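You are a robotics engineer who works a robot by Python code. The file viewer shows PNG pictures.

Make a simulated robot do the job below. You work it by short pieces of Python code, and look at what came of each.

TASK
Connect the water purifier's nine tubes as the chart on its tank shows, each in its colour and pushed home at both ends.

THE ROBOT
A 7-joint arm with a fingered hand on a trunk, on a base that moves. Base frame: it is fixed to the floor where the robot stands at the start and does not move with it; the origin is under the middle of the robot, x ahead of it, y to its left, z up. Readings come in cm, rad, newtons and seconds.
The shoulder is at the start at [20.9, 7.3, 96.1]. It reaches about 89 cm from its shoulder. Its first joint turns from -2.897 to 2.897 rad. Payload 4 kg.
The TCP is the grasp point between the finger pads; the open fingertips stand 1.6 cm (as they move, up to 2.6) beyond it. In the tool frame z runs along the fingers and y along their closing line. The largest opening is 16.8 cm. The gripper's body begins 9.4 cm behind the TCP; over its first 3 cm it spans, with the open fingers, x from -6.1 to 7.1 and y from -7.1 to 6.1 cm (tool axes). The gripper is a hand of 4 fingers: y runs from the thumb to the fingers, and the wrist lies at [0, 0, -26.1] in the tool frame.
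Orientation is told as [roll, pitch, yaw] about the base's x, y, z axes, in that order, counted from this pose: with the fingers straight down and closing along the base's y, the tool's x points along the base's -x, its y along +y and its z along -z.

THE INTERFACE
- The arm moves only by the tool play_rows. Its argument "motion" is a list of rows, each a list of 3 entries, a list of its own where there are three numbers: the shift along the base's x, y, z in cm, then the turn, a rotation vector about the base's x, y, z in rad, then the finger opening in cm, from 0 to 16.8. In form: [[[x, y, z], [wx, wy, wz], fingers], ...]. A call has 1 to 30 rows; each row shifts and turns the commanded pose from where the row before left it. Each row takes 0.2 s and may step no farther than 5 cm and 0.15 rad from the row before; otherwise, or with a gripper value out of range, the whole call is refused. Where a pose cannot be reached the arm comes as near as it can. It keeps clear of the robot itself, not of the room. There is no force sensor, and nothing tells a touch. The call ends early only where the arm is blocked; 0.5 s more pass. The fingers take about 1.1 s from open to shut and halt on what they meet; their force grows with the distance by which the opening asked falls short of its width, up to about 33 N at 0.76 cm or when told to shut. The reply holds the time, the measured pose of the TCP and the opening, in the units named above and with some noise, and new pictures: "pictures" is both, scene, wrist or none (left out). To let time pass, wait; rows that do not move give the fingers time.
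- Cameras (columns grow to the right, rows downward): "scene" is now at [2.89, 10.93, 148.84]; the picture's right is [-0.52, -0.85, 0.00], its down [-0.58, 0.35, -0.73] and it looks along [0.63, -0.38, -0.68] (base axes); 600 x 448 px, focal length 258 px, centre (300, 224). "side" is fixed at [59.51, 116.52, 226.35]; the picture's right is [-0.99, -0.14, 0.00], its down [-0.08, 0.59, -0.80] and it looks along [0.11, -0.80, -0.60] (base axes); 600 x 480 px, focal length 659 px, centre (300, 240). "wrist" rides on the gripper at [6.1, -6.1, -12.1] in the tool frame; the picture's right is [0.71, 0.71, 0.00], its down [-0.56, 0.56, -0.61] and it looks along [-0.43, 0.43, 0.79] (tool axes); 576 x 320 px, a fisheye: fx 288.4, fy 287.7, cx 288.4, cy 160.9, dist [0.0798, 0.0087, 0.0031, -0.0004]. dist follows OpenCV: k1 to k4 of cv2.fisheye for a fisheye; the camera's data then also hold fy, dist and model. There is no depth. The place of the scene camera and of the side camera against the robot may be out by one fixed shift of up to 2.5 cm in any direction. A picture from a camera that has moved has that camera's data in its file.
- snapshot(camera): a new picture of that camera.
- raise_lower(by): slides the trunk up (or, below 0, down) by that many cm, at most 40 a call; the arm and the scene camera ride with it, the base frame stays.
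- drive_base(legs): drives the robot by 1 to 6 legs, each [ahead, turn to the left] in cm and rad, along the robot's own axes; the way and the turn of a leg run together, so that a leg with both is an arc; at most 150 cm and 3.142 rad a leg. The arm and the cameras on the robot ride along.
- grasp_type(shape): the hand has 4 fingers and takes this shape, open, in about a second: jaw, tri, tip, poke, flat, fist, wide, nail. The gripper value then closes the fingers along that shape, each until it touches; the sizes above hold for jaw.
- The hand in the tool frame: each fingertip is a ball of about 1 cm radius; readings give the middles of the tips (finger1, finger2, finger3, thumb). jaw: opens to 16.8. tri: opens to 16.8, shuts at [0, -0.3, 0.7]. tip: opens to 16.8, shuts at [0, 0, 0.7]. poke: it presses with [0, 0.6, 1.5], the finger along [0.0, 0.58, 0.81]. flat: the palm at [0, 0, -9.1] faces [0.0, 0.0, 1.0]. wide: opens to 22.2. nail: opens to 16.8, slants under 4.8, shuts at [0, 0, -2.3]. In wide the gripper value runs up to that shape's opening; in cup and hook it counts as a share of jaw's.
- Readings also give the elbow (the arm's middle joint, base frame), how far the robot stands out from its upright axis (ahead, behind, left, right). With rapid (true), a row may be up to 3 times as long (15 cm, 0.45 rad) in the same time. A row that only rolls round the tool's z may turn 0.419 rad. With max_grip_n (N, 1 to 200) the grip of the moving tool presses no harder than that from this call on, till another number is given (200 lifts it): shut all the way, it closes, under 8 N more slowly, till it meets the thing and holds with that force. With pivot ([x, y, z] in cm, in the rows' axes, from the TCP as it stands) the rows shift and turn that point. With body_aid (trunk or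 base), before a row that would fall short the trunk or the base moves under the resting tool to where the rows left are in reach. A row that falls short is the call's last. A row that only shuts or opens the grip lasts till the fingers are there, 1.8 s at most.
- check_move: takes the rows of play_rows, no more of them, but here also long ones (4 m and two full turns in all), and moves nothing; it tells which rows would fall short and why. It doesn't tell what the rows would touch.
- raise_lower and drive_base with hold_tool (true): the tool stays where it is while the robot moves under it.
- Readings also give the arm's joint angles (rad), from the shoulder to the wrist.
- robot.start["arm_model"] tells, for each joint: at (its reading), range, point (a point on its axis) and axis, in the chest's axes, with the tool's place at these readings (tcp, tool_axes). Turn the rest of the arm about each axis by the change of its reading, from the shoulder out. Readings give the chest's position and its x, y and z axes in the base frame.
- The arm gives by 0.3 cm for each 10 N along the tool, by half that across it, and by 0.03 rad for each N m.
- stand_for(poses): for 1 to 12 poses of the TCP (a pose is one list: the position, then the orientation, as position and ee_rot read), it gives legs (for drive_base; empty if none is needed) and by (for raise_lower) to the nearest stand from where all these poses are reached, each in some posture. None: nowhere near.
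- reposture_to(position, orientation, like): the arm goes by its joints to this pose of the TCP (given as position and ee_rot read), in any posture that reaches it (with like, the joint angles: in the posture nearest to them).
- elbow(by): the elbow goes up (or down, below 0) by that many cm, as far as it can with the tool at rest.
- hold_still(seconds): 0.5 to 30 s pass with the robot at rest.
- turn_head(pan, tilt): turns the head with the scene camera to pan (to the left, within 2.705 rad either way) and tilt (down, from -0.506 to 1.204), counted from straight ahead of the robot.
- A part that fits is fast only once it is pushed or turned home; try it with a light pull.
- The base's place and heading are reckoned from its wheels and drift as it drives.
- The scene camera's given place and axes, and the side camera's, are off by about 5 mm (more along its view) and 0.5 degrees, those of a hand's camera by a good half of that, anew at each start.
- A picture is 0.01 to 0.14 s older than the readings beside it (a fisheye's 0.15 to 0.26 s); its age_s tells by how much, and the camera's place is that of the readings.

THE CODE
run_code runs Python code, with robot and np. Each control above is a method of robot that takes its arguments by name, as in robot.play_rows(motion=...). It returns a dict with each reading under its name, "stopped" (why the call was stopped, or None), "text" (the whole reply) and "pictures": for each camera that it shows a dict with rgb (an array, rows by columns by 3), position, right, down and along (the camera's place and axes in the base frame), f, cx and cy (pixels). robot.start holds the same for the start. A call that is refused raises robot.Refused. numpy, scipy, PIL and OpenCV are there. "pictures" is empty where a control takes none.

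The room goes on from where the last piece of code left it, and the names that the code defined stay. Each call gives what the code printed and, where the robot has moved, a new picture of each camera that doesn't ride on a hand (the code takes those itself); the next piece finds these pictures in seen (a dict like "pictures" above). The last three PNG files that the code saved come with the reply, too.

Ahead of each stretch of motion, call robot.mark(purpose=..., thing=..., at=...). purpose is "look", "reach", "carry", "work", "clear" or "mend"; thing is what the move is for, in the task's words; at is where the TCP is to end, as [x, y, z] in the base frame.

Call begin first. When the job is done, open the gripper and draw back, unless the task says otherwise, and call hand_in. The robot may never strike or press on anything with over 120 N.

Request:
begin()

```text
The code runs in /workdir/runs/start0.
t: 0.0
position: [42.8, 17.11, 113.82]
ee_rot: [-0.001, 0.0, 0.0]
gripper_width: 16.81
shape: jaw
fingertips: [[9.29, -0.05, 0.71], [0.07, 9.26, 0.71], [-9.28, -0.02, 0.72], [-0.02, -9.35, 0.7]]
joint angles: [-0.457, 0.037, -0.264, 1.623, 0.0, 1.782, -1.15]
elbow: [17.9, 6.02, 130.29]
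trunk travel left (down, up): [-52.5, 6.5]
robot x, y, heading: [0.02, 0.11, 0.0]
stands out: [53.2, 25.5, 27.6, 26.7]
chest position: [0.01, -0.06, 104.01]
chest axes: [[1.0, 0.0, 0.0], [0.0, 1.0, -0.0001], [0.0, 0.0001, 1.0]]
head pan, tilt: [-0.546, 0.747]
at 0 s; pictures: scene, side
```

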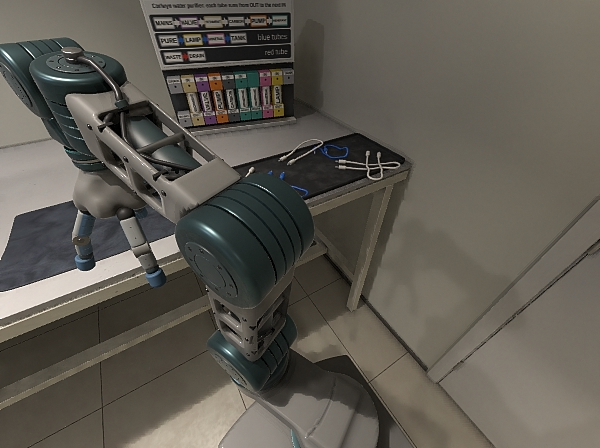

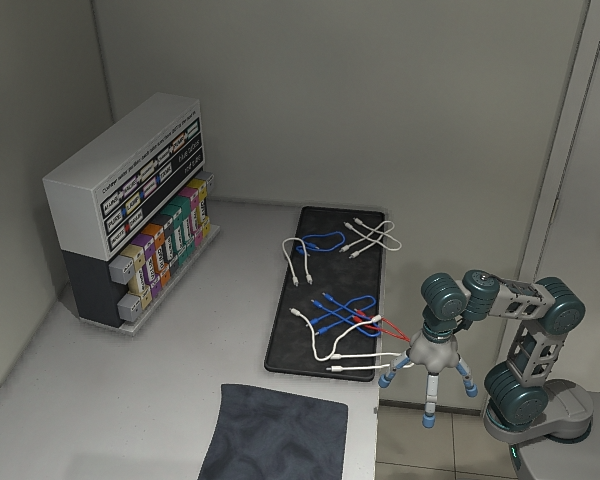

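```python
import numpy as np, cv2
from PIL import Image
S=robot.start
print({k:v for k,v in S.items() if k not in('pictures','text')})
for c,p in S['pictures'].items(): print(c,{k:v for k,v in p.items() if k!='rgb'})
def crop(p,x0,y0,x1,y1,s,name):
    im=Image.fromarray(p['rgb'] if isinstance(p,dict) else p).crop((x0,y0,x1,y1)); im=im.resize((int((x1-x0)*s),int((y1-y0)*s)),Image.BICUBIC); im.save(name)
crop(S['pictures']['scene'],130,0,430,220,4,'a.png')
crop(S['pictures']['side'],240,190,440,400,5,'b.png')
w=robot.snapshot(camera='wrist')
print(w['text'])
crop(w['pictures']['wrist'],0,0,576,320,2,'c.png')
```

```text
{'stopped': None, 't': 0.0, 'position': [42.8, 17.11, 113.82], 'ee_rot': [-0.001, 0.0, 0.0], 'gripper_width': 16.81, 'shape': 'jaw', 'fingertips': [[9.29, -0.05, 0.71], [0.07, 9.26, 0.71], [-9.28, -0.02, 0.72], [-0.02, -9.35, 0.7]], 'joint angles': [-0.457, 0.037, -0.264, 1.623, 0.0, 1.782, -1.15], 'elbow': [17.9, 6.02, 130.29], 'trunk travel left (down, up)': [-52.5, 6.5], 'robot x, y, heading': [0.02, 0.11, 0.0], 'stands out': [53.2, 25.5, 27.6, 26.7], 'chest position': [0.01, -0.06, 104.01], 'chest axes': [[1.0, 0.0, 0.0], [0.0, 1.0, -0.0001], [0.0, 0.0001, 1.0]], 'head pan, tilt': [-0.546, 0.747], 'arm_model': {'at': [-0.45815, 0.037, -0.26337, 1.62281, 0.0, 1.78233, -1.14982], 'range': [[-2.86234, 2.86234], [-2.35619, 2.35619], [-1.46608, 2.05949], [0.03491, 2.56563], [-1.46608, 1.46608], [-2.00713, 2.00713], [-3.00197, 3.00197]], 'point': [[6.0, -0.01, -15.97], [20.89, 7.33, -7.97], [20.89, 7.33, 0.01], [17.82, 5.95, 26.27], [36.01, 14.1, 34.22], [42.69, 17.09, 35.79], [42.69, 17.09, 28.79]], 'axis': [[0.0, 0.0001, -1.0], [0.0, 0.0001, -1.0], [-0.4087, 0.9127, 0.0001], [-0.4087, 0.9127, 0.0001], [0.1915, 0.0859, -0.9777], [-0.4088, 0.9126, 0.0001],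 [0.0, 0.0001, -1.0]], 'slides': [False, False, False, False, False, False, False], 'tcp': [42.69, 17.09, 9.71], 'tool_axes': [[-1.0, 0.0, 0.0], [0.0, 1.0, 0.0001], [0.0, 0.0001, -1.0]]}}
scene {'position': array([  2.89,  10.93, 148.84]), 'right': array([-5.193e-01, -8.546e-01,  1.000e-04]), 'down': array([-0.5809,  0.3529, -0.7335]), 'along': array([ 0.6268, -0.3809, -0.6797]), 'f': 258.3, 'cx': 300.0, 'cy': 224.0, 'age_s': 0.041}
wrist {'position': array([ 36.58,  10.97, 125.78]), 'right': array([-7.082e-01,  7.060e-01,  6.000e-04]), 'down': array([0.5573, 0.5586, 0.6143]), 'along': array([ 0.4334,  0.4354, -0.7891]), 'f': 288.4, 'cx': 288.4, 'cy': 160.9, 'fy': 287.7, 'dist': array([ 0.0798,  0.0087,  0.0031, -0.0004]), 'model': 'fisheye', 'age_s': 0.216}
side {'position': array([ 59.51, 116.52, 226.35]), 'right': array([-0.9907, -0.1362,  0.    ]), 'down': array([-0.0811,  0.5896, -0.8036]), 'along': array([ 0.1095, -0.7962, -0.5951]), 'f': 659.4, 'cx': 300.0, 'cy': 240.0, 'age_s': 0.037}
taken
at 0 s; pictures: a.png, b.png, c.png
```

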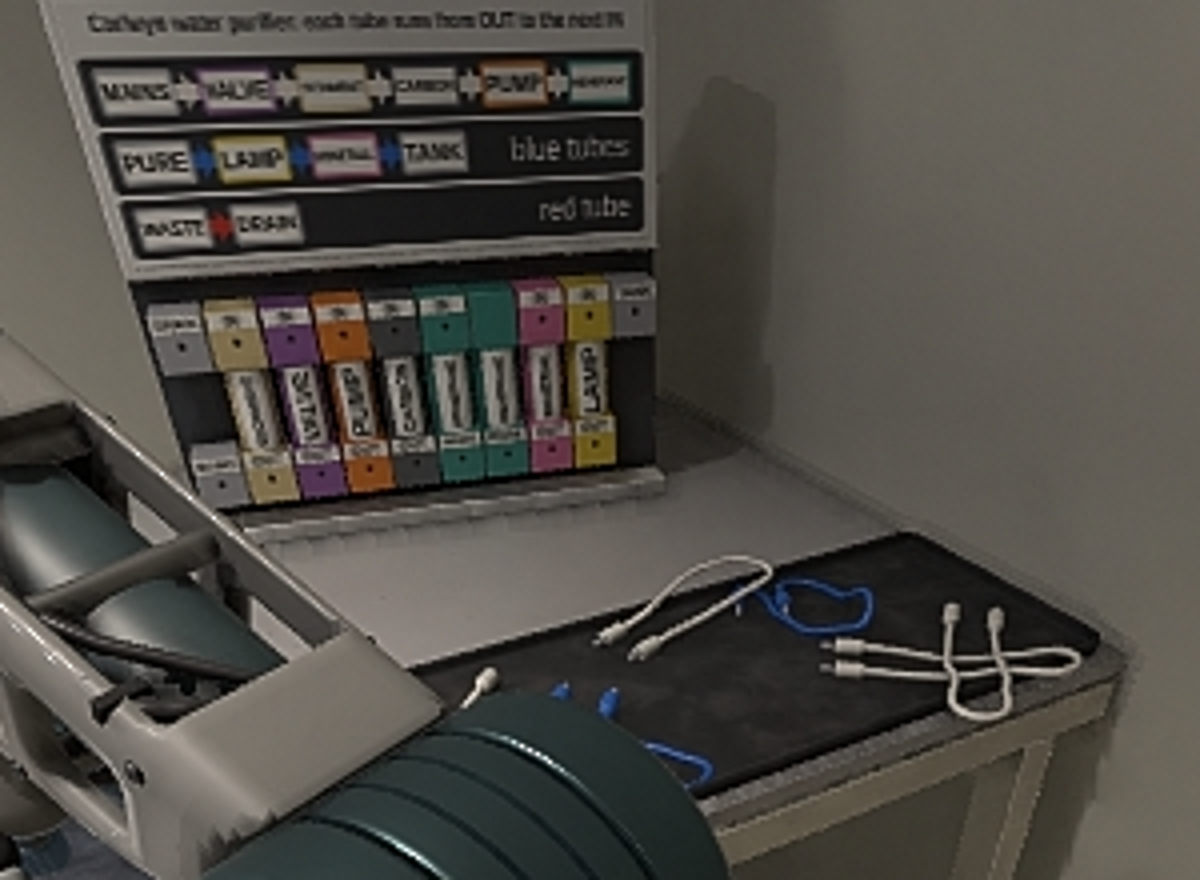

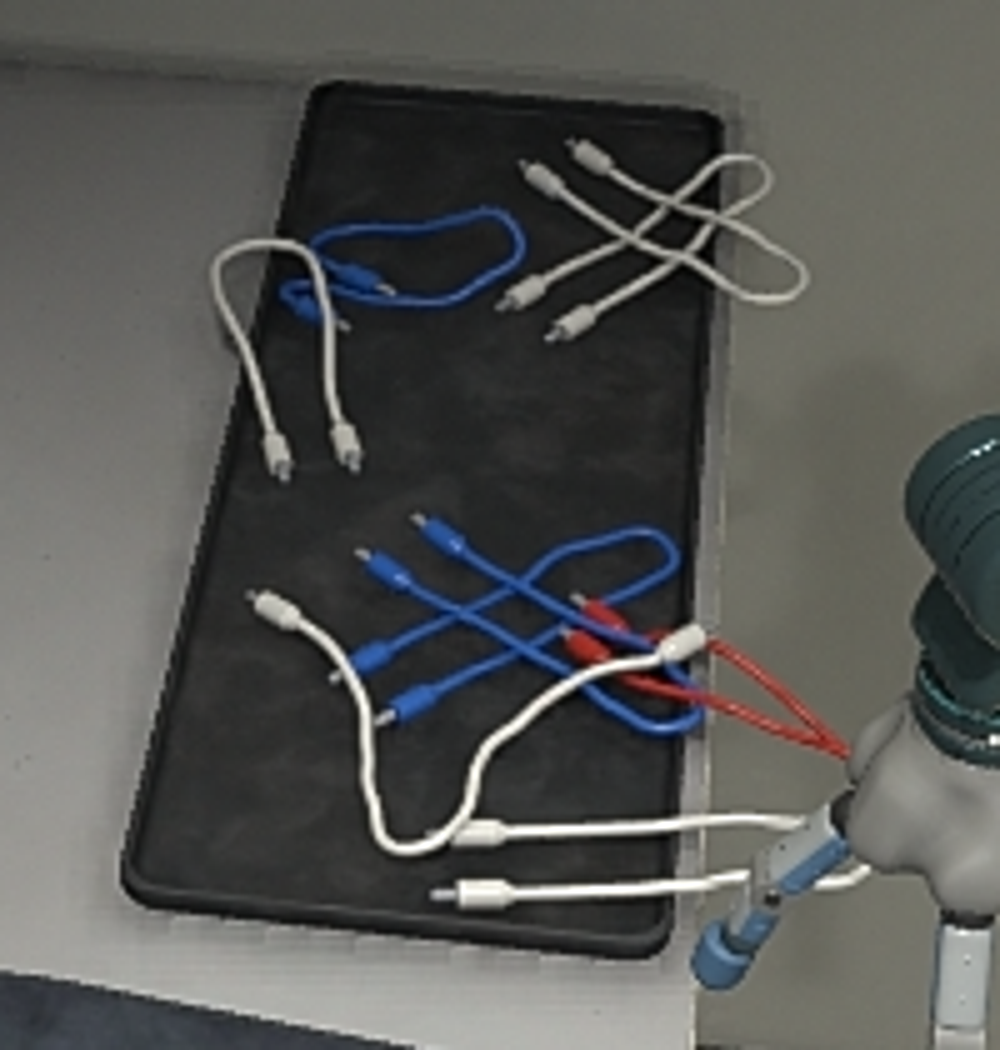

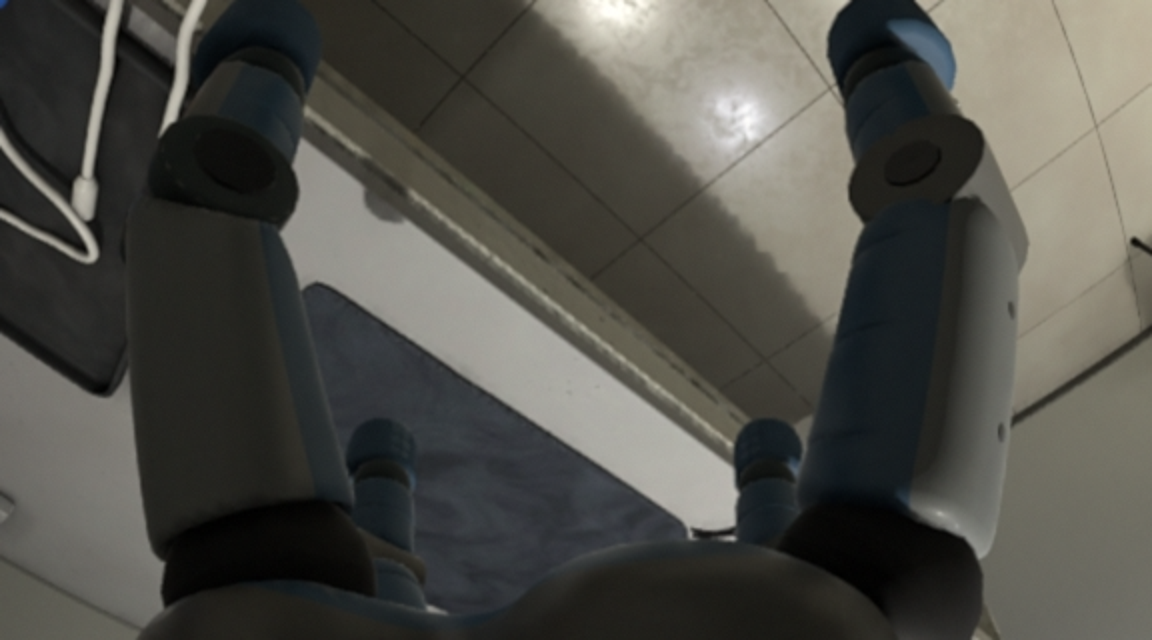

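```python
import time
def snap(cam,n=1):
    ps=[robot.snapshot(camera=cam)['pictures'][cam] for i in range(n)]
    p=dict(ps[-1]); p['rgb']=np.clip(np.mean([q['rgb'].astype(float) for q in ps],0)+.5,0,255).astype(np.uint8)
    for k in ('position','right','down','along'): p[k]=np.mean([q[k] for q in ps],0)
    return p
sc0=snap('scene',10); sd0=snap('side',10)
def crop(p,x0,y0,x1,y1,s,name,grid=0,gain=1):
    a=p['rgb'] if isinstance(p,dict) else p
    a=np.clip(a.astype(float)*gain,0,255).astype(np.uint8)
    im=np.array(Image.fromarray(a).crop((x0,y0,x1,y1)).resize((int((x1-x0)*s),int((y1-y0)*s)),Image.LANCZOS))
    if grid:
        for x in range((x0//grid+1)*grid,x1,grid):
            X=int((x+.5-x0)*s); cv2.line(im,(X,0),(X,8),(255,255,0),1); cv2.putText(im,str(x),(X-12,20),0,.4,(255,255,0),1)
        for y in range((y0//grid+1)*grid,y1,grid):
            Y=int((y+.5-y0)*s); cv2.line(im,(0,Y),(8,Y),(255,255,0),1); cv2.putText(im,str(y),(10,Y+4),0,.4,(255,255,0),1)
    Image.fromarray(im).save(name)
crop(sc0,160,60,300,135,9,'a.png',10,1.4)
crop(sd0,90,150,230,345,6,'b.png',10,1.3)
crop(sc0,140,0,300,70,8,'c.png',10,1.3)
```

```text
at 0 s; pictures: a.png, b.png, c.png
```

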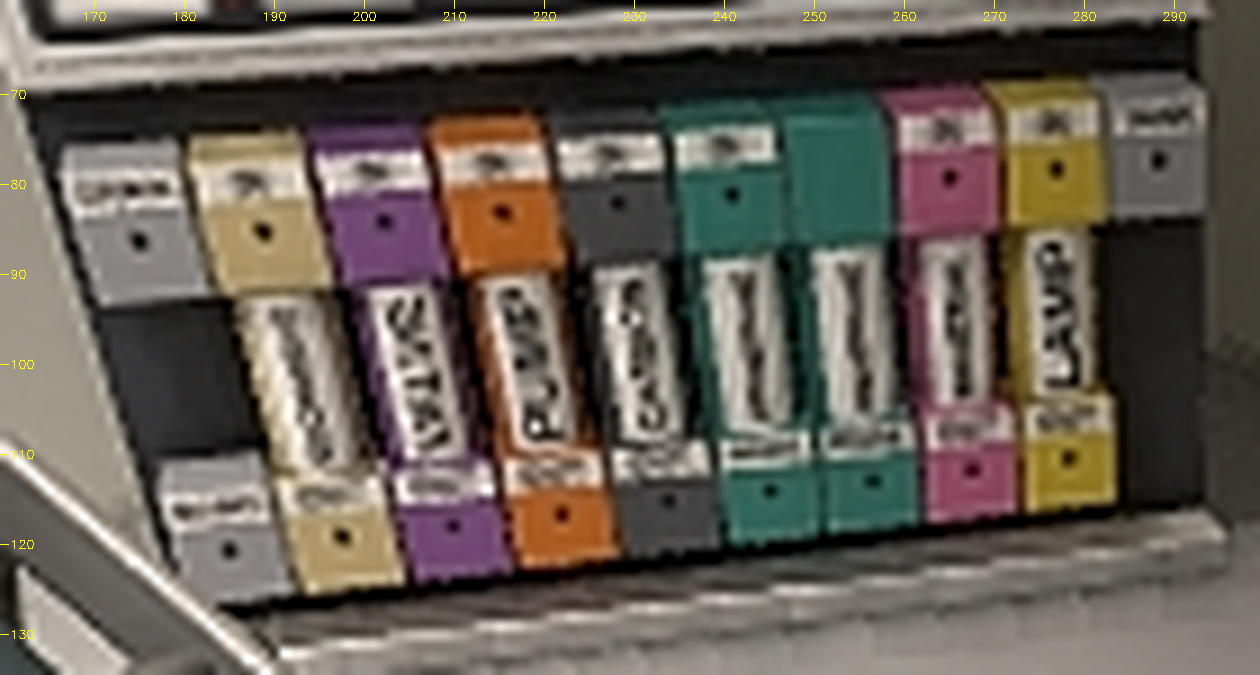

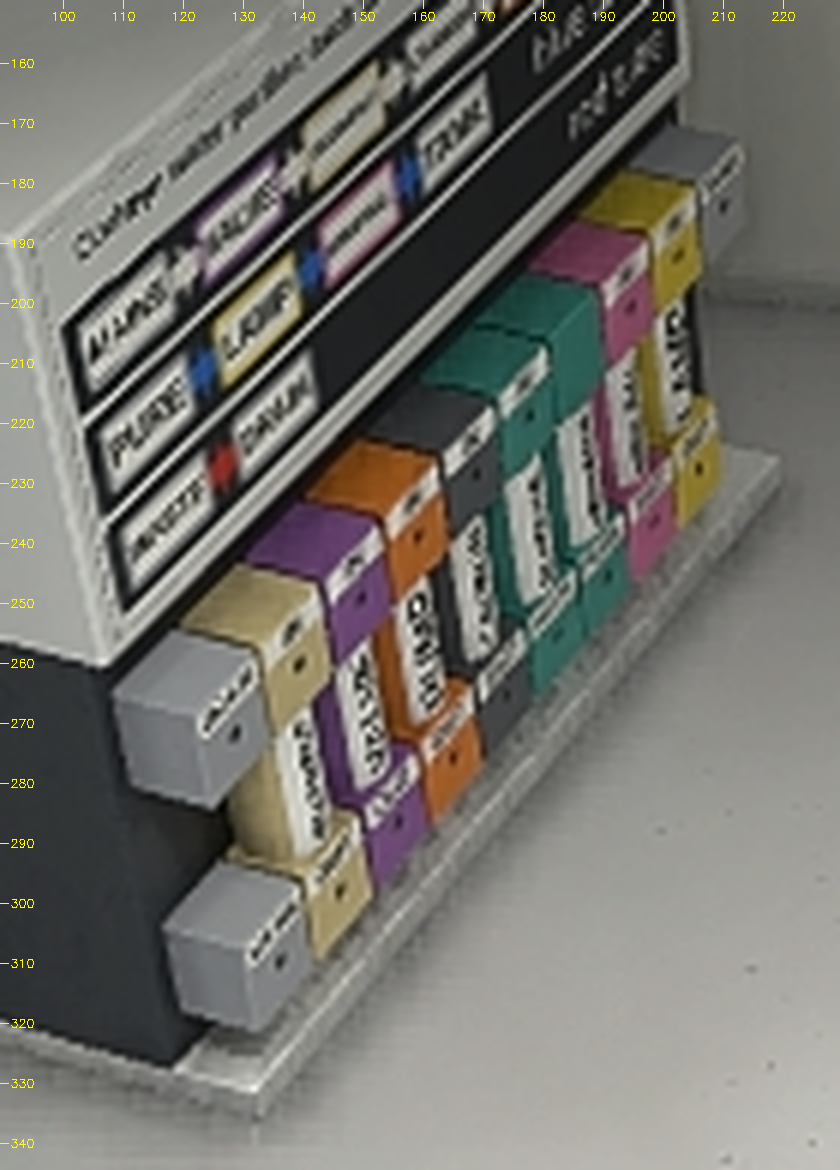

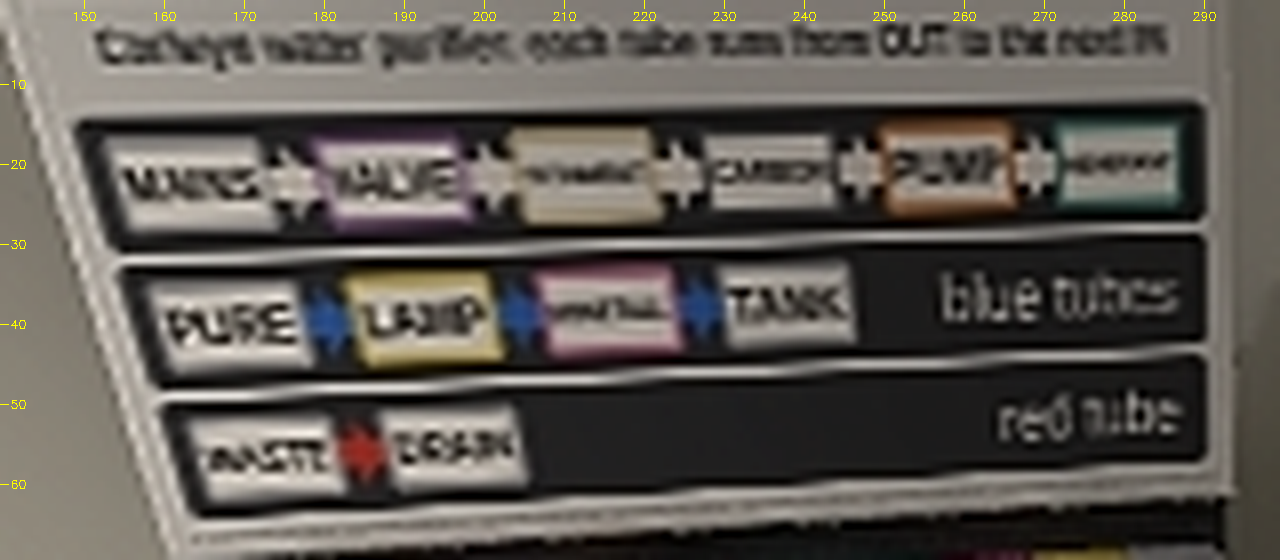

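```python
from scipy.spatial.transform import Rotation as Rot
from scipy.optimize import least_squares
def camR(p): return np.array([p['right'],p['down'],p['along']]).T
def ray(p,u,v):
    if p.get('model')=='fisheye':
        x=(u-p['cx'])/p['f']; y=(v-p['cy'])/p['fy']; rd=np.hypot(x,y); th=rd; k=p['dist']
        for i in range(20): th=rd/(1+k[0]*th**2+k[1]*th**4+k[2]*th**6+k[3]*th**8)
        d=np.array([np.sin(th)*x/max(rd,1e-9),np.sin(th)*y/max(rd,1e-9),np.cos(th)])
    else:
        d=np.array([(u-p['cx'])/p['f'],(v-p['cy'])/p['f'],1.])
    d=camR(p)@d; return np.array(p['position'],float),d/np.linalg.norm(d)
def proj(p,X):
    X=np.asarray(X,float); c=(X-p['position'])@camR(p)
    if p.get('model')=='fisheye':
        r=np.hypot(c[...,0],c[...,1]); th=np.arctan2(r,c[...,2]); k=p['dist']
        rd=th*(1+k[0]*th**2+k[1]*th**4+k[2]*th**6+k[3]*th**8); r=np.maximum(r,1e-9)
        return np.stack([p['cx']+p['f']*rd*c[...,0]/r,p['cy']+p['fy']*rd*c[...,1]/r],-1)
    return np.stack([p['cx']+p['f']*c[...,0]/c[...,2],p['cy']+p['f']*c[...,1]/c[...,2]],-1)
def tri(obs):
    A=np.zeros((3,3));b=np.zeros(3);rs=[ray(*o) for o in obs]
    for o,d in rs: M=np.eye(3)-np.outer(d,d);A+=M;b+=M@o
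    X=np.linalg.solve(A,b); return X,[round(float(np.linalg.norm(np.cross(X-o,d))),2) for o,d in rs]
def onz(p,u,v,z):
    o,d=ray(p,u,v); return o+d*(z-o[2])/d[2]
np.set_printoptions(precision=2,suppress=True,linewidth=150)
A_={'t0':(139,241),'t1':(263,232),'t2':(384,222),'t3':(502,212),'t4':(618,203),'t5':(732,195),'t7':(950,178),'t8':(1056,169),'t9':(1158,160),
'b0':(230,550),'b1':(343,537),'b2':(453,526),'b3':(562,514),'b4':(668,502),'b5':(770,491),'b6':(873,481),'b7':(972,470),'b8':(1068,459)}
B_={'t0':(235,733),'t1':(299,664),'t2':(360,598),'t3':(418,537),'t4':(476,474),'t5':(530,415),'t7':(631,307),'t8':(678,256),'t9':(724,207),
'b0':(280,961),'b1':(341,891),'b2':(398,823),'b3':(453,758),'b4':(507,696),'b5':(558,636),'b6':(608,578),'b7':(655,523),'b8':(699,469)}
P0={}
for k in A_:
    X,e=tri([(sc0,160+A_[k][0]/9-.5,60+A_[k][1]/9-.5),(sd0,90+B_[k][0]/6-.5,150+B_[k][1]/6-.5)]); P0[k]=X; print(k,X,e)
crop(sc0,235,120,420,215,7,'a.png',10,1.4)
crop(sd0,255,200,425,290,7,'b.png',10,1.3)
crop(sd0,255,280,425,390,7,'c.png',10,1.3)
```

```text
t0 [119.66  -4.64 120.87] [0.5, 0.5]
t1 [118.56  -9.51 120.83] [0.53, 0.53]
t2 [117.47 -14.38 120.81] [0.54, 0.54]
t3 [116.39 -19.22 120.76] [0.49, 0.49]
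t4 [115.21 -24.12 120.8 ] [0.56, 0.56]
t5 [114.12 -29.06 120.75] [0.6, 0.6]
t7 [111.95 -38.8  120.66] [0.6, 0.6]
t8 [110.89 -43.71 120.62] [0.57, 0.57]
t9 [109.77 -48.51 120.63] [0.57, 0.57]
b0 [119.63  -4.6  107.95] [0.55, 0.55]
b1 [118.49  -9.45 107.94] [0.53, 0.53]
b2 [117.42 -14.31 107.88] [0.58, 0.58]
b3 [116.36 -19.22 107.83] [0.57, 0.57]
b4 [115.21 -24.08 107.82] [0.56, 0.56]
b5 [114.1  -28.88 107.82] [0.6, 0.6]
b6 [112.98 -33.82 107.74] [0.62, 0.62]
b7 [111.89 -38.67 107.71] [0.62, 0.62]
b8 [110.87 -43.53 107.7 ] [0.65, 0.65]
at 0 s; pictures: a.png, b.png, c.png
```

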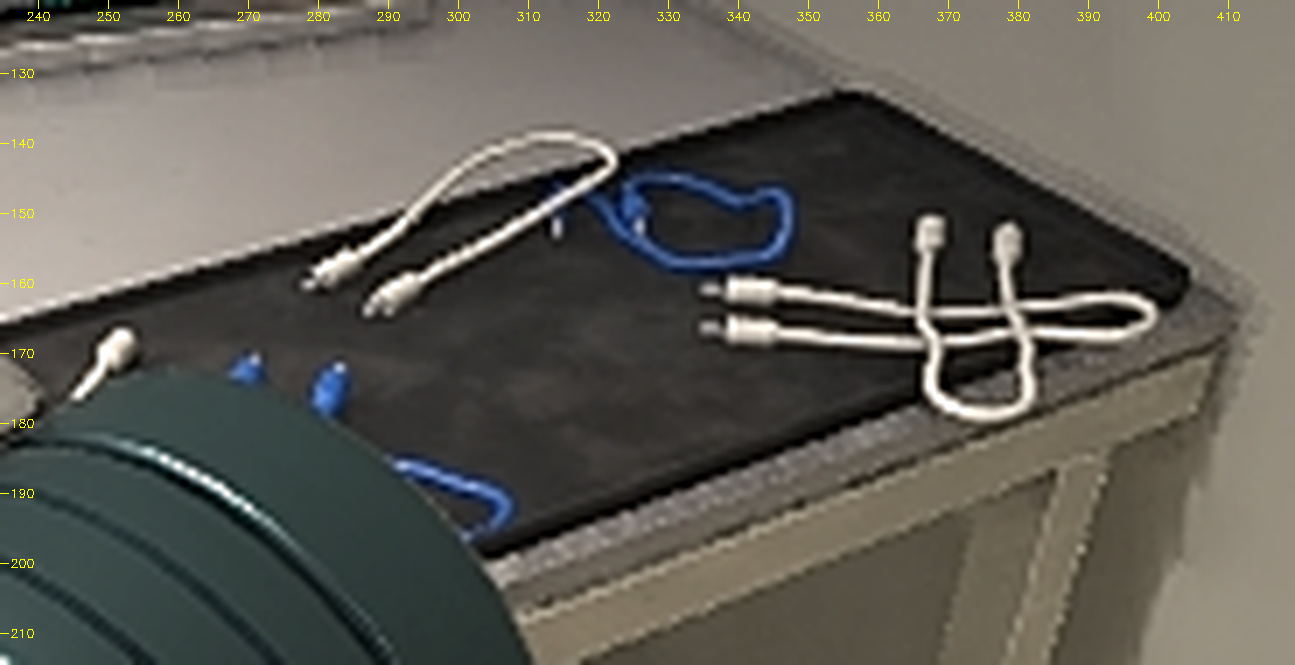

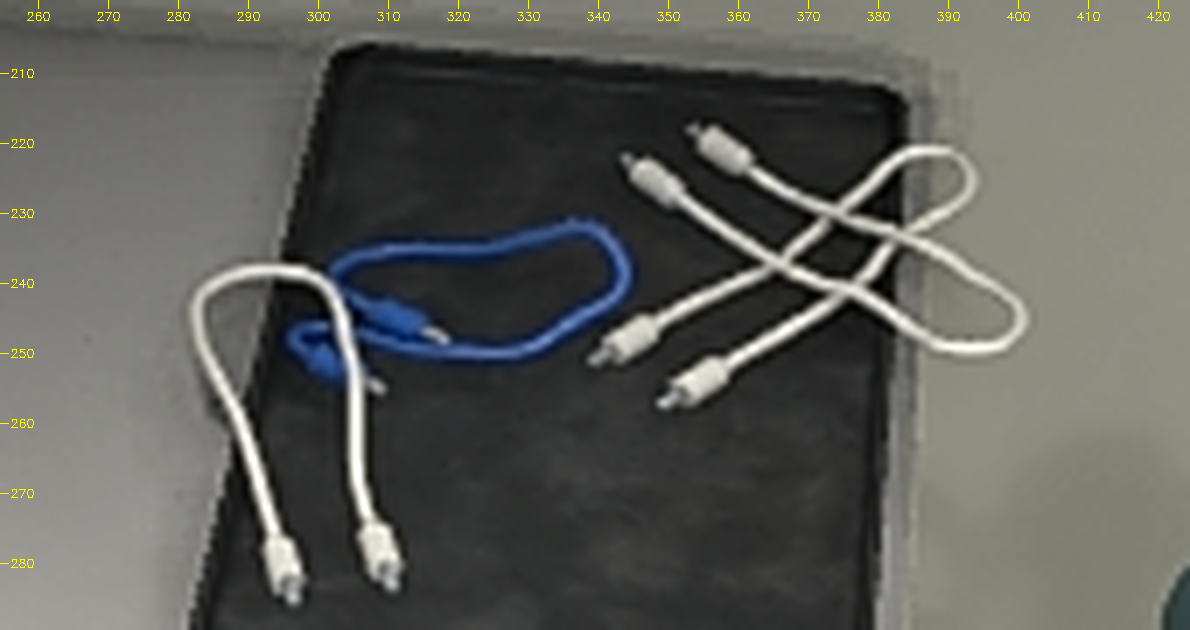

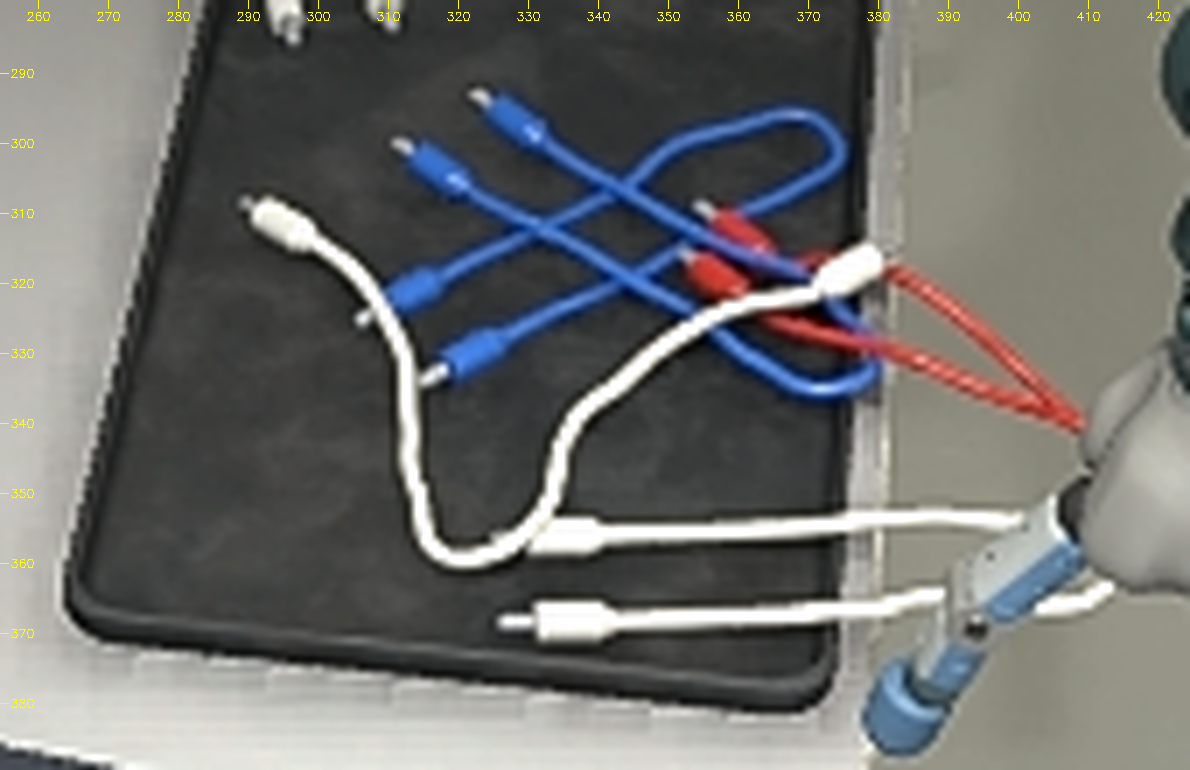

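```python
def a2(x,y): return (sc0,235+x/7-.5,120+y/7-.5)
def b2(x,y): return (sd0,255+x/7-.5,200+y/7-.5)
def c2(x,y): return (sd0,255+x/7-.5,280+y/7-.5)
for n,o in {'w1a':[a2(337,267),b2(283,562)],'w1b':[a2(401,289),b2(379,547)],'w2a':[a2(750,290),b2(633,337)],'w2b':[a2(750,329),b2(703,379)],
 'w3a':[a2(930,232),b2(654,180)],'w3b':[a2(1008,241),b2(724,151)],'w4a':[a2(118,349),c2(281,223)],'bl2a':[a2(247,373),c2(440,169)],'bl2b':[a2(331,390),c2(516,123)],
 'bl1tip':[a2(557,234),b2(381,388)],'bl1tip2':[a2(640,231),b2(446,338)],'w1loop':[a2(580,138),b2(255,270)],'traycorner':[a2(850,92),b2(341,48)],'traycorner2':[a2(1187,272),b2(901,94)],'tablecorner':[a2(1238,308),b2(945,72)],'w3loop':[a2(982,415),b2(1020,330)],'w2loop':[a2(1154,314),b2(960,160)],
 'basecorner':[(sc0,160+1222/9-.5,60+520/9-.5),(sd0,90+781/6-.5,150+458/6-.5)],'basecorner2':[(sc0,160+1222/9-.5,60+545/9-.5),(sd0,90+780/6-.5,150+475/6-.5)]}.items(): print(n,*tri(o))
```

```text
w1a [ 81.03 -29.3  102.02] [0.6, 0.6]
w1b [ 77.21 -31.   101.96] [0.52, 0.52]
w2a [ 67.89 -46.84 101.89] [0.66, 0.66]
w2b [ 64.59 -44.21 101.97] [0.61, 0.61]
w3a [ 67.98 -59.45 101.68] [0.59, 0.59]
w3b [ 64.92 -62.31 101.69] [0.56, 0.56]
w4a [ 79.13 -15.89 102.13] [0.55, 0.55]
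bl2a [ 73.36 -20.06 102.23] [0.34, 0.34]
bl2b [ 70.62 -23.29 101.91] [0.54, 0.54]
bl1tip [ 78.52 -41.77 101.76] [0.69, 0.69]
bl1tip2 [ 76.11 -45.62 101.92] [0.65, 0.65]
w1loop [ 84.98 -47.58 103.34] [0.66, 0.66]
traycorner [ 83.79 -67.21 102.26] [0.82, 0.82]
traycorner2 [ 56.88 -67.33 102.21] [0.63, 0.63]
tablecorner [ 54.87 -70.18 100.9 ] [1.35, 1.35]
w3loop [ 51.   -46.96 103.69] [0.86, 0.86]
w2loop [ 53.96 -61.42 102.84] [0.56, 0.56]
basecorner [108.6  -50.95 103.72] [0.39, 0.39]
basecorner2 [108.79 -51.08 102.41] [0.46, 0.46]
at 0 s; pictures: none, as the robot has not moved
```

```python
for uv in [(389,215),(380,330),(377,420),(375,478)]: print('edge',onz(sd0,*uv,101))
for uv in [(0,322),(150,265),(330,201),(410,166)]: print('edge sc',onz(sc0,*uv,101))
for uv in [(265,368),(372,381),(302,207),(384,213)]: print('tray',onz(sd0,*uv,101.8))
robot.mark(purpose='reach',thing='white tube',at=[42.8,17.1,113.8])
r=robot.grasp_type(shape='tip'); print(r['text'])
sd=snap('side',4); sc=snap('scene',4); w=snap('wrist',2)
crop(sd,340,250,600,480,4,'a.png',20); crop(sc,0,130,230,330,4,'b.png',20,1.3); crop(w,0,0,576,320,2,'c.png',0,1.5)
```

```text
edge [ 54.82 -69.28 101.  ]
edge [ 55.64 -13.72 101.  ]
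edge [ 55.15  16.3  101.  ]
edge [ 54.91  31.71 101.  ]
edge sc [ 53.3   48.16 101.  ]
edge sc [ 53.13  21.23 101.  ]
edge sc [ 51.03 -28.91 101.  ]
edge sc [ 52.69 -65.63 101.  ]
tray [ 83.78   4.67 101.8 ]
tray [ 56.91   5.28 101.8 ]
tray [ 84.33 -68.91 101.8 ]
tray [ 56.55 -69.06 101.8 ]
t: 0.9
position: [42.8, 17.11, 113.82]
ee_rot: [-0.001, 0.0, 0.0]
gripper_width: 16.81
shape: tip
fingertips: [[11.98, -0.01, -0.93], [0.07, 9.26, 0.71], [-12.01, -0.04, -0.91], [-0.02, -9.35, 0.7]]
joint angles: [-0.457, 0.037, -0.264, 1.623, 0.0, 1.782, -1.15]
elbow: [17.9, 6.02, 130.29]
trunk travel left (down, up): [-52.5, 6.5]
robot x, y, heading: [0.02, 0.11, 0.0]
stands out: [56.0, 25.5, 27.6, 26.7]
chest position: [0.01, -0.06, 104.01]
chest axes: [[1.0, 0.0, 0.0], [0.0, 1.0, -0.0001], [0.0, 0.0001, 1.0]]
head pan, tilt: [-0.546, 0.747]
at 1 s; pictures: scene, side, a.png, b.png, c.png
```

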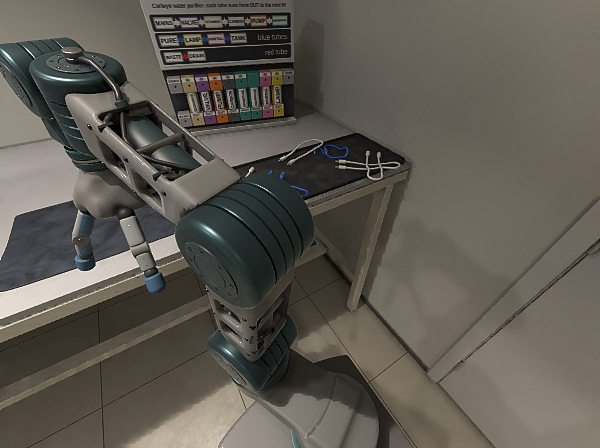

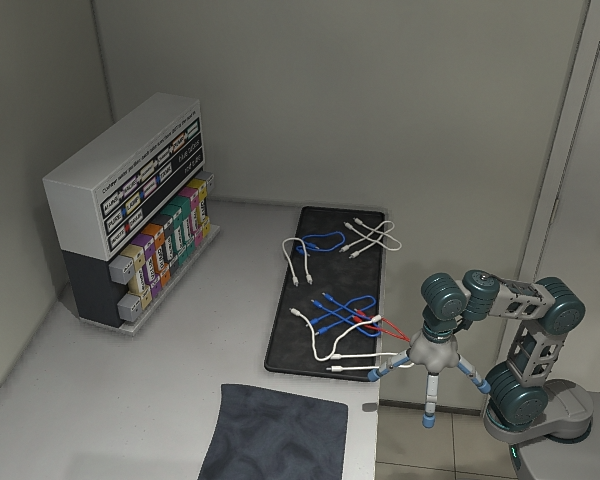

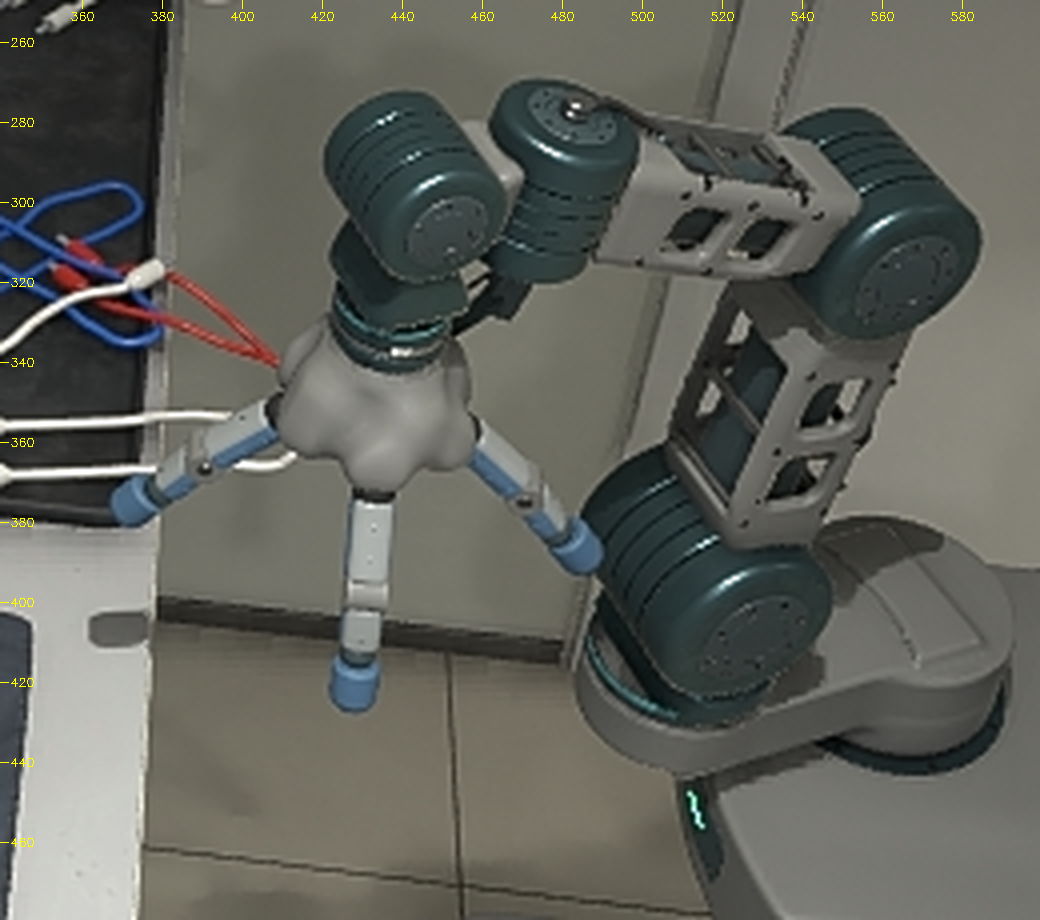

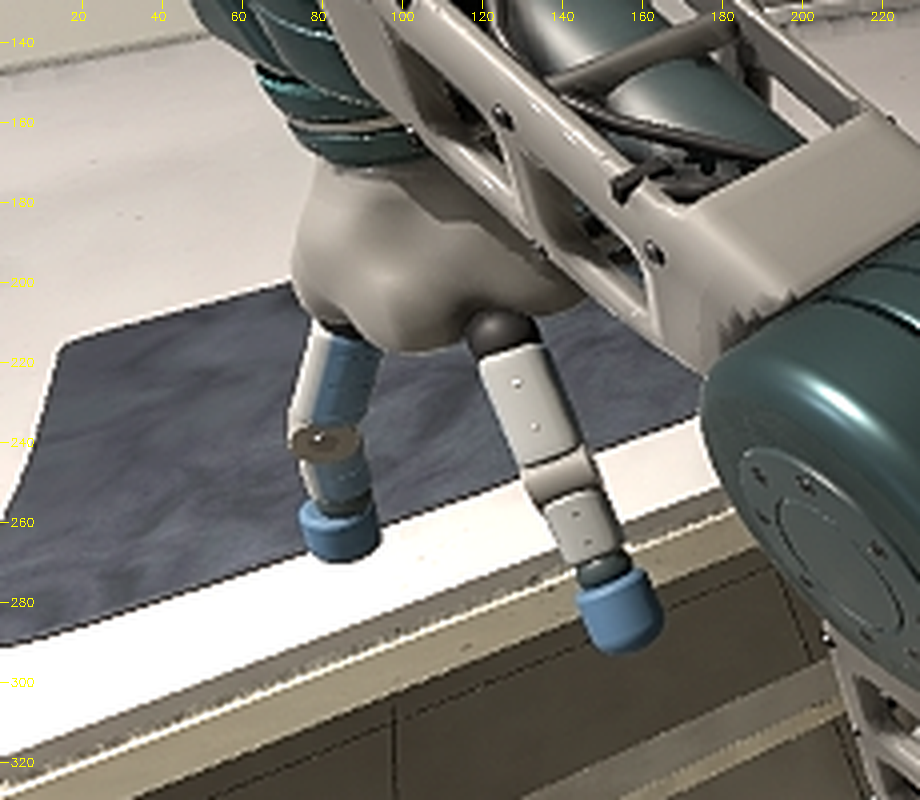

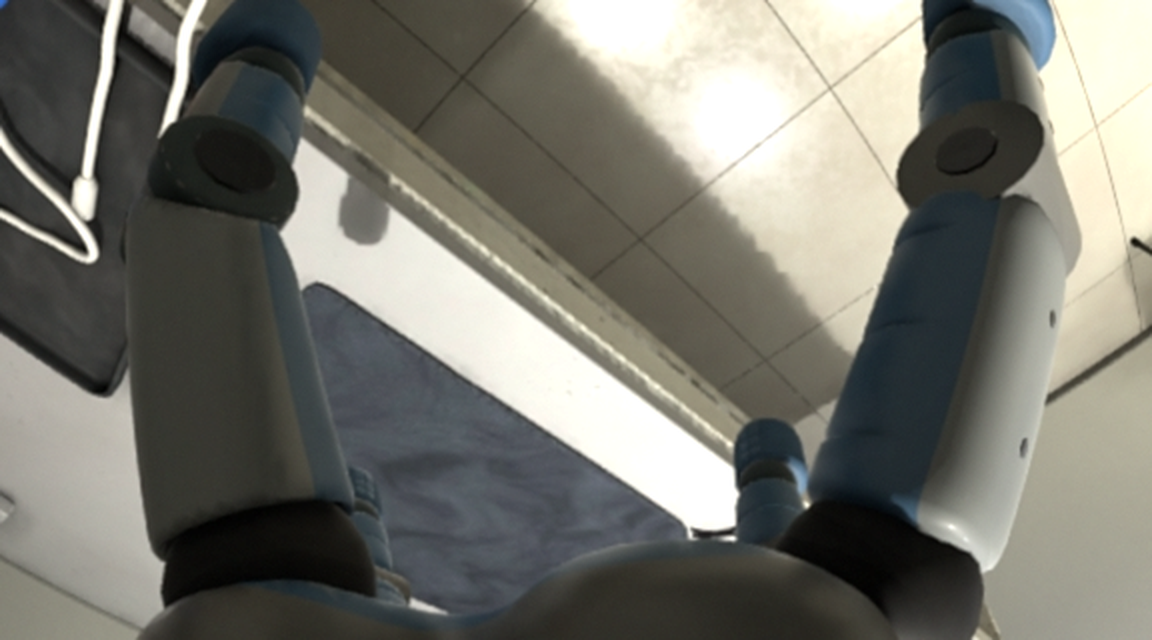

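```python
def ortho(p,x0,x1,y0,y1,z,s=14,name=None,gain=1.2,grid=5):
    # image: up = +x, left = +y
    xs=x1-(np.arange(int((x1-x0)*s))+.5)/s; ys=y1-(np.arange(int((y1-y0)*s))+.5)/s
    X,Y=np.meshgrid(xs,ys,indexing='ij'); uv=proj(p,np.stack([X,Y,np.full_like(X,z)],-1)).astype(np.float32)
    im=cv2.remap(p['rgb'],uv[...,0],uv[...,1],cv2.INTER_CUBIC); im=np.clip(im*float(gain),0,255).astype(np.uint8)
    for x in range(int(np.ceil(x0/grid))*grid,int(x1),grid):
        Y_=int((x1-x)*s); cv2.putText(im,str(x),(2,Y_+4),0,.45,(255,255,0),1)
        for y in range(int(np.ceil(y0/grid))*grid,int(y1),grid): cv2.circle(im,(int((y1-y)*s),Y_),1,(0,255,0),-1)
    for y in range(int(np.ceil(y0/grid))*grid,int(y1),grid): cv2.putText(im,str(y),(int((y1-y)*s)-10,12),0,.45,(255,255,0),1)
    if name: Image.fromarray(im).save(name)
    return im
ortho(sd,40,95,-72,10,102,16,'a.png')
def L(pts,f,z=102):
    X=np.array([onz(*f(*q),z) for q in pts]); return np.linalg.norm(np.diff(X,axis=0),axis=1).sum()
print('w1',L([(275,538),(238,410),(205,340),(198,300),(225,272),(290,270),(330,290),(350,350),(356,450),(370,520)],b2))
print('w2',L([(660,322),(770,265),(850,200),(900,157),(950,152),(974,180),(950,210),(900,235),(840,295),(730,365)],b2))
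print('w3',L([(682,198),(780,268),(860,295),(930,342),(990,350),(1022,320),(1000,290),(920,243),(830,210),(752,170)],b2))
print('w4',L([(312,242),(370,285),(405,360),(410,470),(430,545),(470,560),(530,540),(555,480),(580,410),(660,355),(740,305),(820,285)],c2))
print('bl2',L([(468,188),(640,280),(740,350),(810,390),(860,385),(875,350),(810,280),(700,235),(545,142)],c2))
print('bl3',L([(442,277),(620,192),(680,140),(790,112),(835,135),(835,175),(740,215),(510,342)],c2))
for a,b in [((500,621),(535,621)),((535,621),(612,621)),((570,603),(570,640))]: print(L([a,b],c2))
print('w5 ends',onz(*c2(612,621),102),onz(*c2(605,537),102),onz(sd,417,360,102))
crop(sc,0,150,420,448,3,'b.png',20,1.3)
```

```text
w1 41.39830984867265
w2 41.624012886459525
w3 37.34698932529983
w4 40.28970681417299
bl2 38.30527471690614
bl3 38.61607559723722
1.2549633575788068
2.760919386673382
1.7670355040982584
w5 ends [ 64.6    2.29 102.  ] [ 65.2   -1.76 102.  ] [ 45.92  -3.09 102.  ]
at 1 s; pictures: a.png, b.png
```

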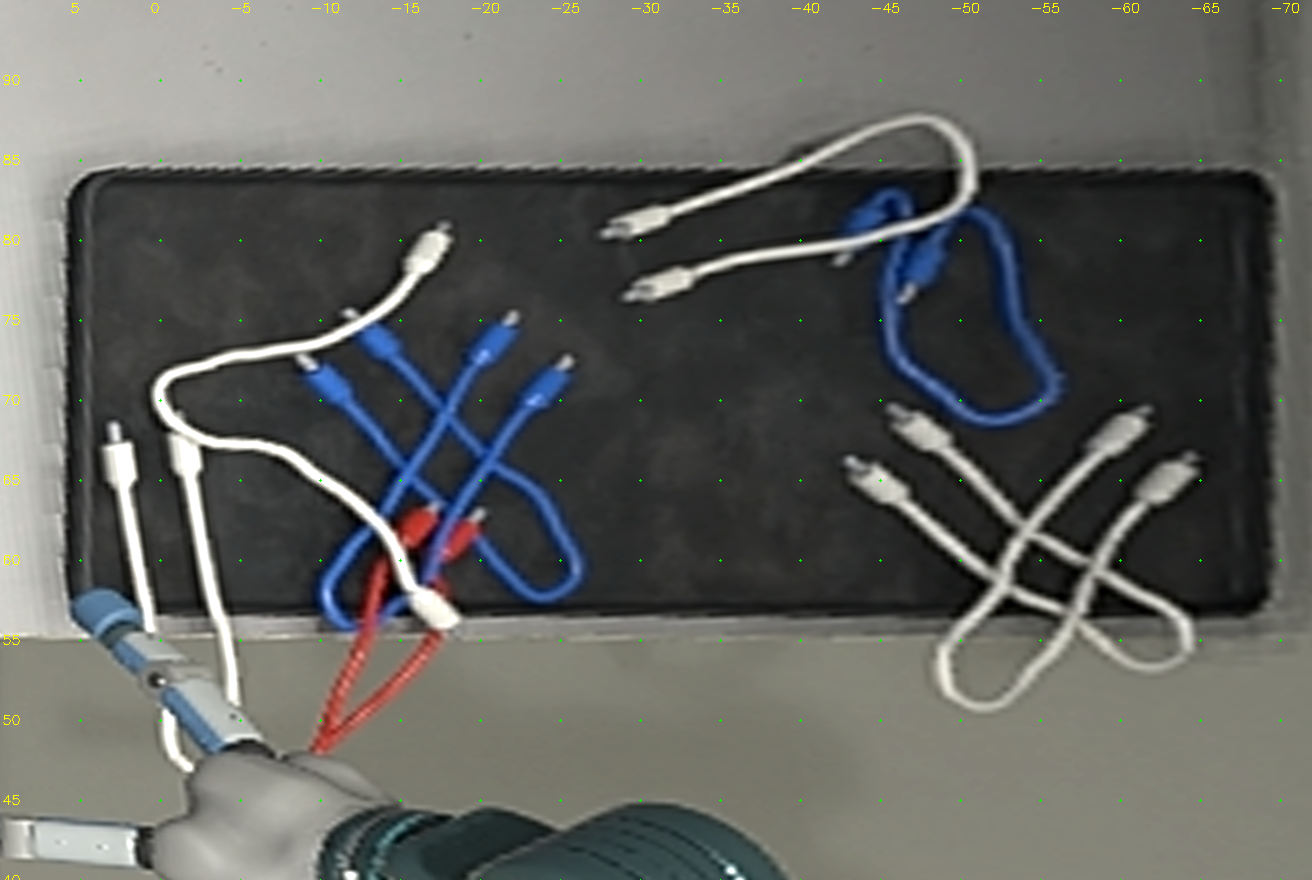

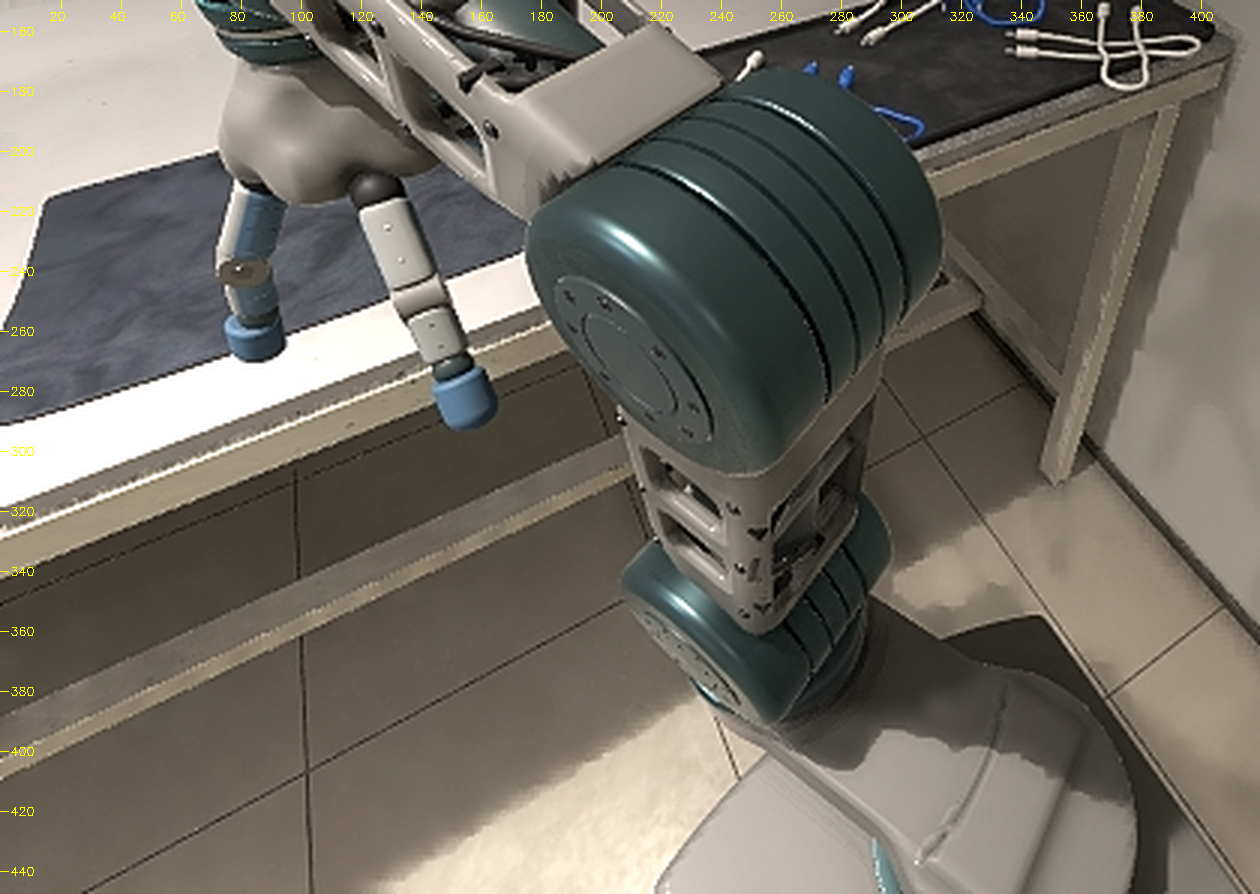

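```python
AM=S['arm_model']; Q0=np.array(AM['at']); QR=np.array(AM['range']); PT=np.array(AM['point']); AX=np.array(AM['axis']); AX/=np.linalg.norm(AX,axis=1)[:,None]
R00=np.diag([-1.,1,-1])
def rv(v): return Rot.from_rotvec(v).as_matrix()
def fkc(q):
    R=np.eye(3); t=np.zeros(3); pts=[];axs=[]
    for i in range(7):
        pts.append(R@PT[i]+t); axs.append(R@AX[i])
        Ri=rv(AX[i]*(q[i]-Q0[i])); t=t+R@(PT[i]-Ri@PT[i]); R=R@Ri
    return R@np.array(AM['tcp'])+t, R@R00, np.array(pts), np.array(axs)
def fk(q,base):  # base = x,y,heading,chest z
    p,R,pts,axs=fkc(q); B=rv([0,0,base[2]]); o=np.array([base[0],base[1],base[3]])
    return B@p+o,B@R,pts@B.T+o,axs@B.T
def eR(e): return Rot.from_euler('xyz',e).as_matrix()@R00
def Re(R): return Rot.from_matrix(R@R00.T).as_euler('xyz')
def ik(p,R,base,q0,fix1=None,it=60):
    q=np.array(q0,float)
    if fix1 is not None: q[0]=fix1
    for k in range(it):
        pp,RR,pts,axs=fk(q,base); e=np.r_[p-pp,30*Rot.from_matrix(R@RR.T).as_rotvec()]
        if np.linalg.norm(e)<.01: break
        J=np.vstack([np.cross(axs,pp-pts).T,30*axs.T])
        if fix1 is not None: J[:,0]=0
        for rep in range(3):
            dq=J.T@np.linalg.solve(J@J.T+1.0*np.eye(6),e)
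            bad=((q<=QR[:,0]+1e-6)&(dq<0))|((q>=QR[:,1]-1e-6)&(dq>0))
            if not bad.any(): break
            J[:,bad]=0
        q=np.clip(q+dq*min(1,.3/max(abs(dq).max(),1e-9)),QR[:,0],QR[:,1])
    return q,np.linalg.norm(e)
def handR(yaw,alpha,cam='R',roll=0,pitch=0):
    # plug axis heading yaw (pitch up), hand leaning alpha above the plug's axis, rolled about the plug's axis (roll>0: hand goes to the right)
    z=np.array([np.cos(alpha),0,-np.sin(alpha)]); u=np.array([np.sin(alpha),0,np.cos(alpha)]); l=np.array([0,1.,0])
    x=(u+l)/2**.5 if cam=='L' else -(u+l)/2**.5
    R=np.array([x,np.cross(z,x),z]).T
    return rv([0,0,yaw])@rv([0,-pitch,0])@rv([roll,0,0])@R
D=np.radians
print(handR(0,D(20),'R')@np.array([6.1,-6.1,-12.1]),handR(0,D(20),'L')@np.array([6.1,-6.1,-12.1]))
o,d=ray(sc,325,262); print('stretcher',o+d*(-66-o[1])/d[1]); print('leg foot',onz(sc,351,310,0))
o,d=ray(sc,325,247); print('stretcher',o+d*(-66-o[1])/d[1])
for uv in [(0,385),(200,305)]: print([onz(sc,*uv,z) for z in (15,20,25)])
base=[0,0,0,104]
for cam in 'RL':
    R=handR(D(8),D(20),cam); q,e=ik(np.array([65,2.4,104.]),R,base,Q0); print(cam,q,e,fk(q,base)[2][[2,3,5]])
R=handR(D(8),D(20),'R')
r=robot.check_move(motion=[[list(np.array([65,2.4,106.])-S['position']),list(Rot.from_matrix(R@R00.T).as_rotvec()),5]]); print(r['text']); print(r.keys())
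Rp=handR(D(-12.7),D(20),'R')
print(robot.stand_for(poses=[list(P0[k]-3*np.array([.975,-.22,0])+[0,0,1.7])+list(Re(Rp)) for k in ('t0','b0','t9','b8')])['text'])
```

```text
[-11.37  -8.63   4.14] [-11.37   8.63   4.14]
stretcher [ 94.65 -66.     1.67]
leg foot [ 56.19 -58.69   0.  ]
stretcher [ 96.31 -66.    16.23]
[array([105.05, 108.82,  15.  ]), array([101.23, 105.17,  20.  ]), array([ 97.41, 101.51,  25.  ])]
[array([97.88, 19.85, 15.  ]), array([94.33, 19.52, 20.  ]), array([90.78, 19.18, 25.  ])]
R [-1.81  2.36  1.29  0.03 -0.92  0.63 -2.09] 7.733676066894508 [[  2.05  16.11 104.01]
 [ 24.45   2.52 107.86]
 [ 48.09  -4.85 117.61]]
L [-1.06  1.41  0.92  0.03  1.47  2.01 -1.12] 18.869415882931996 [[ 14.06  14.5  104.01]
 [ 35.75   6.62 116.99]
 [ 48.12  -5.79 132.56]]
would fall short: row 1 (row 1: joint 4, 5 at its end (1 is at the shoulder); short by 13.6 cm and 0.733 rad; another posture of the arm reaches the last pose; with body_aid the robot looks for a place from which the rows are in reach)
fingertips at the last pose, as now bent (base frame): [[62.4, -6.5, 98.3], [62.4, 8.7, 99.6], [65.7, 11.1, 114.3], [68.7, -3.7, 111.9]]
dict_keys(['stopped', 'text', 'would fall short', 'fingertips at the last pose, as now bent (base frame)', 'pictures'])
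legs: [[0.0, -0.464], [50.31, 0.0], [0.0, 0.464]]
by: 0.0
at 1 s; pictures: scene, side
```

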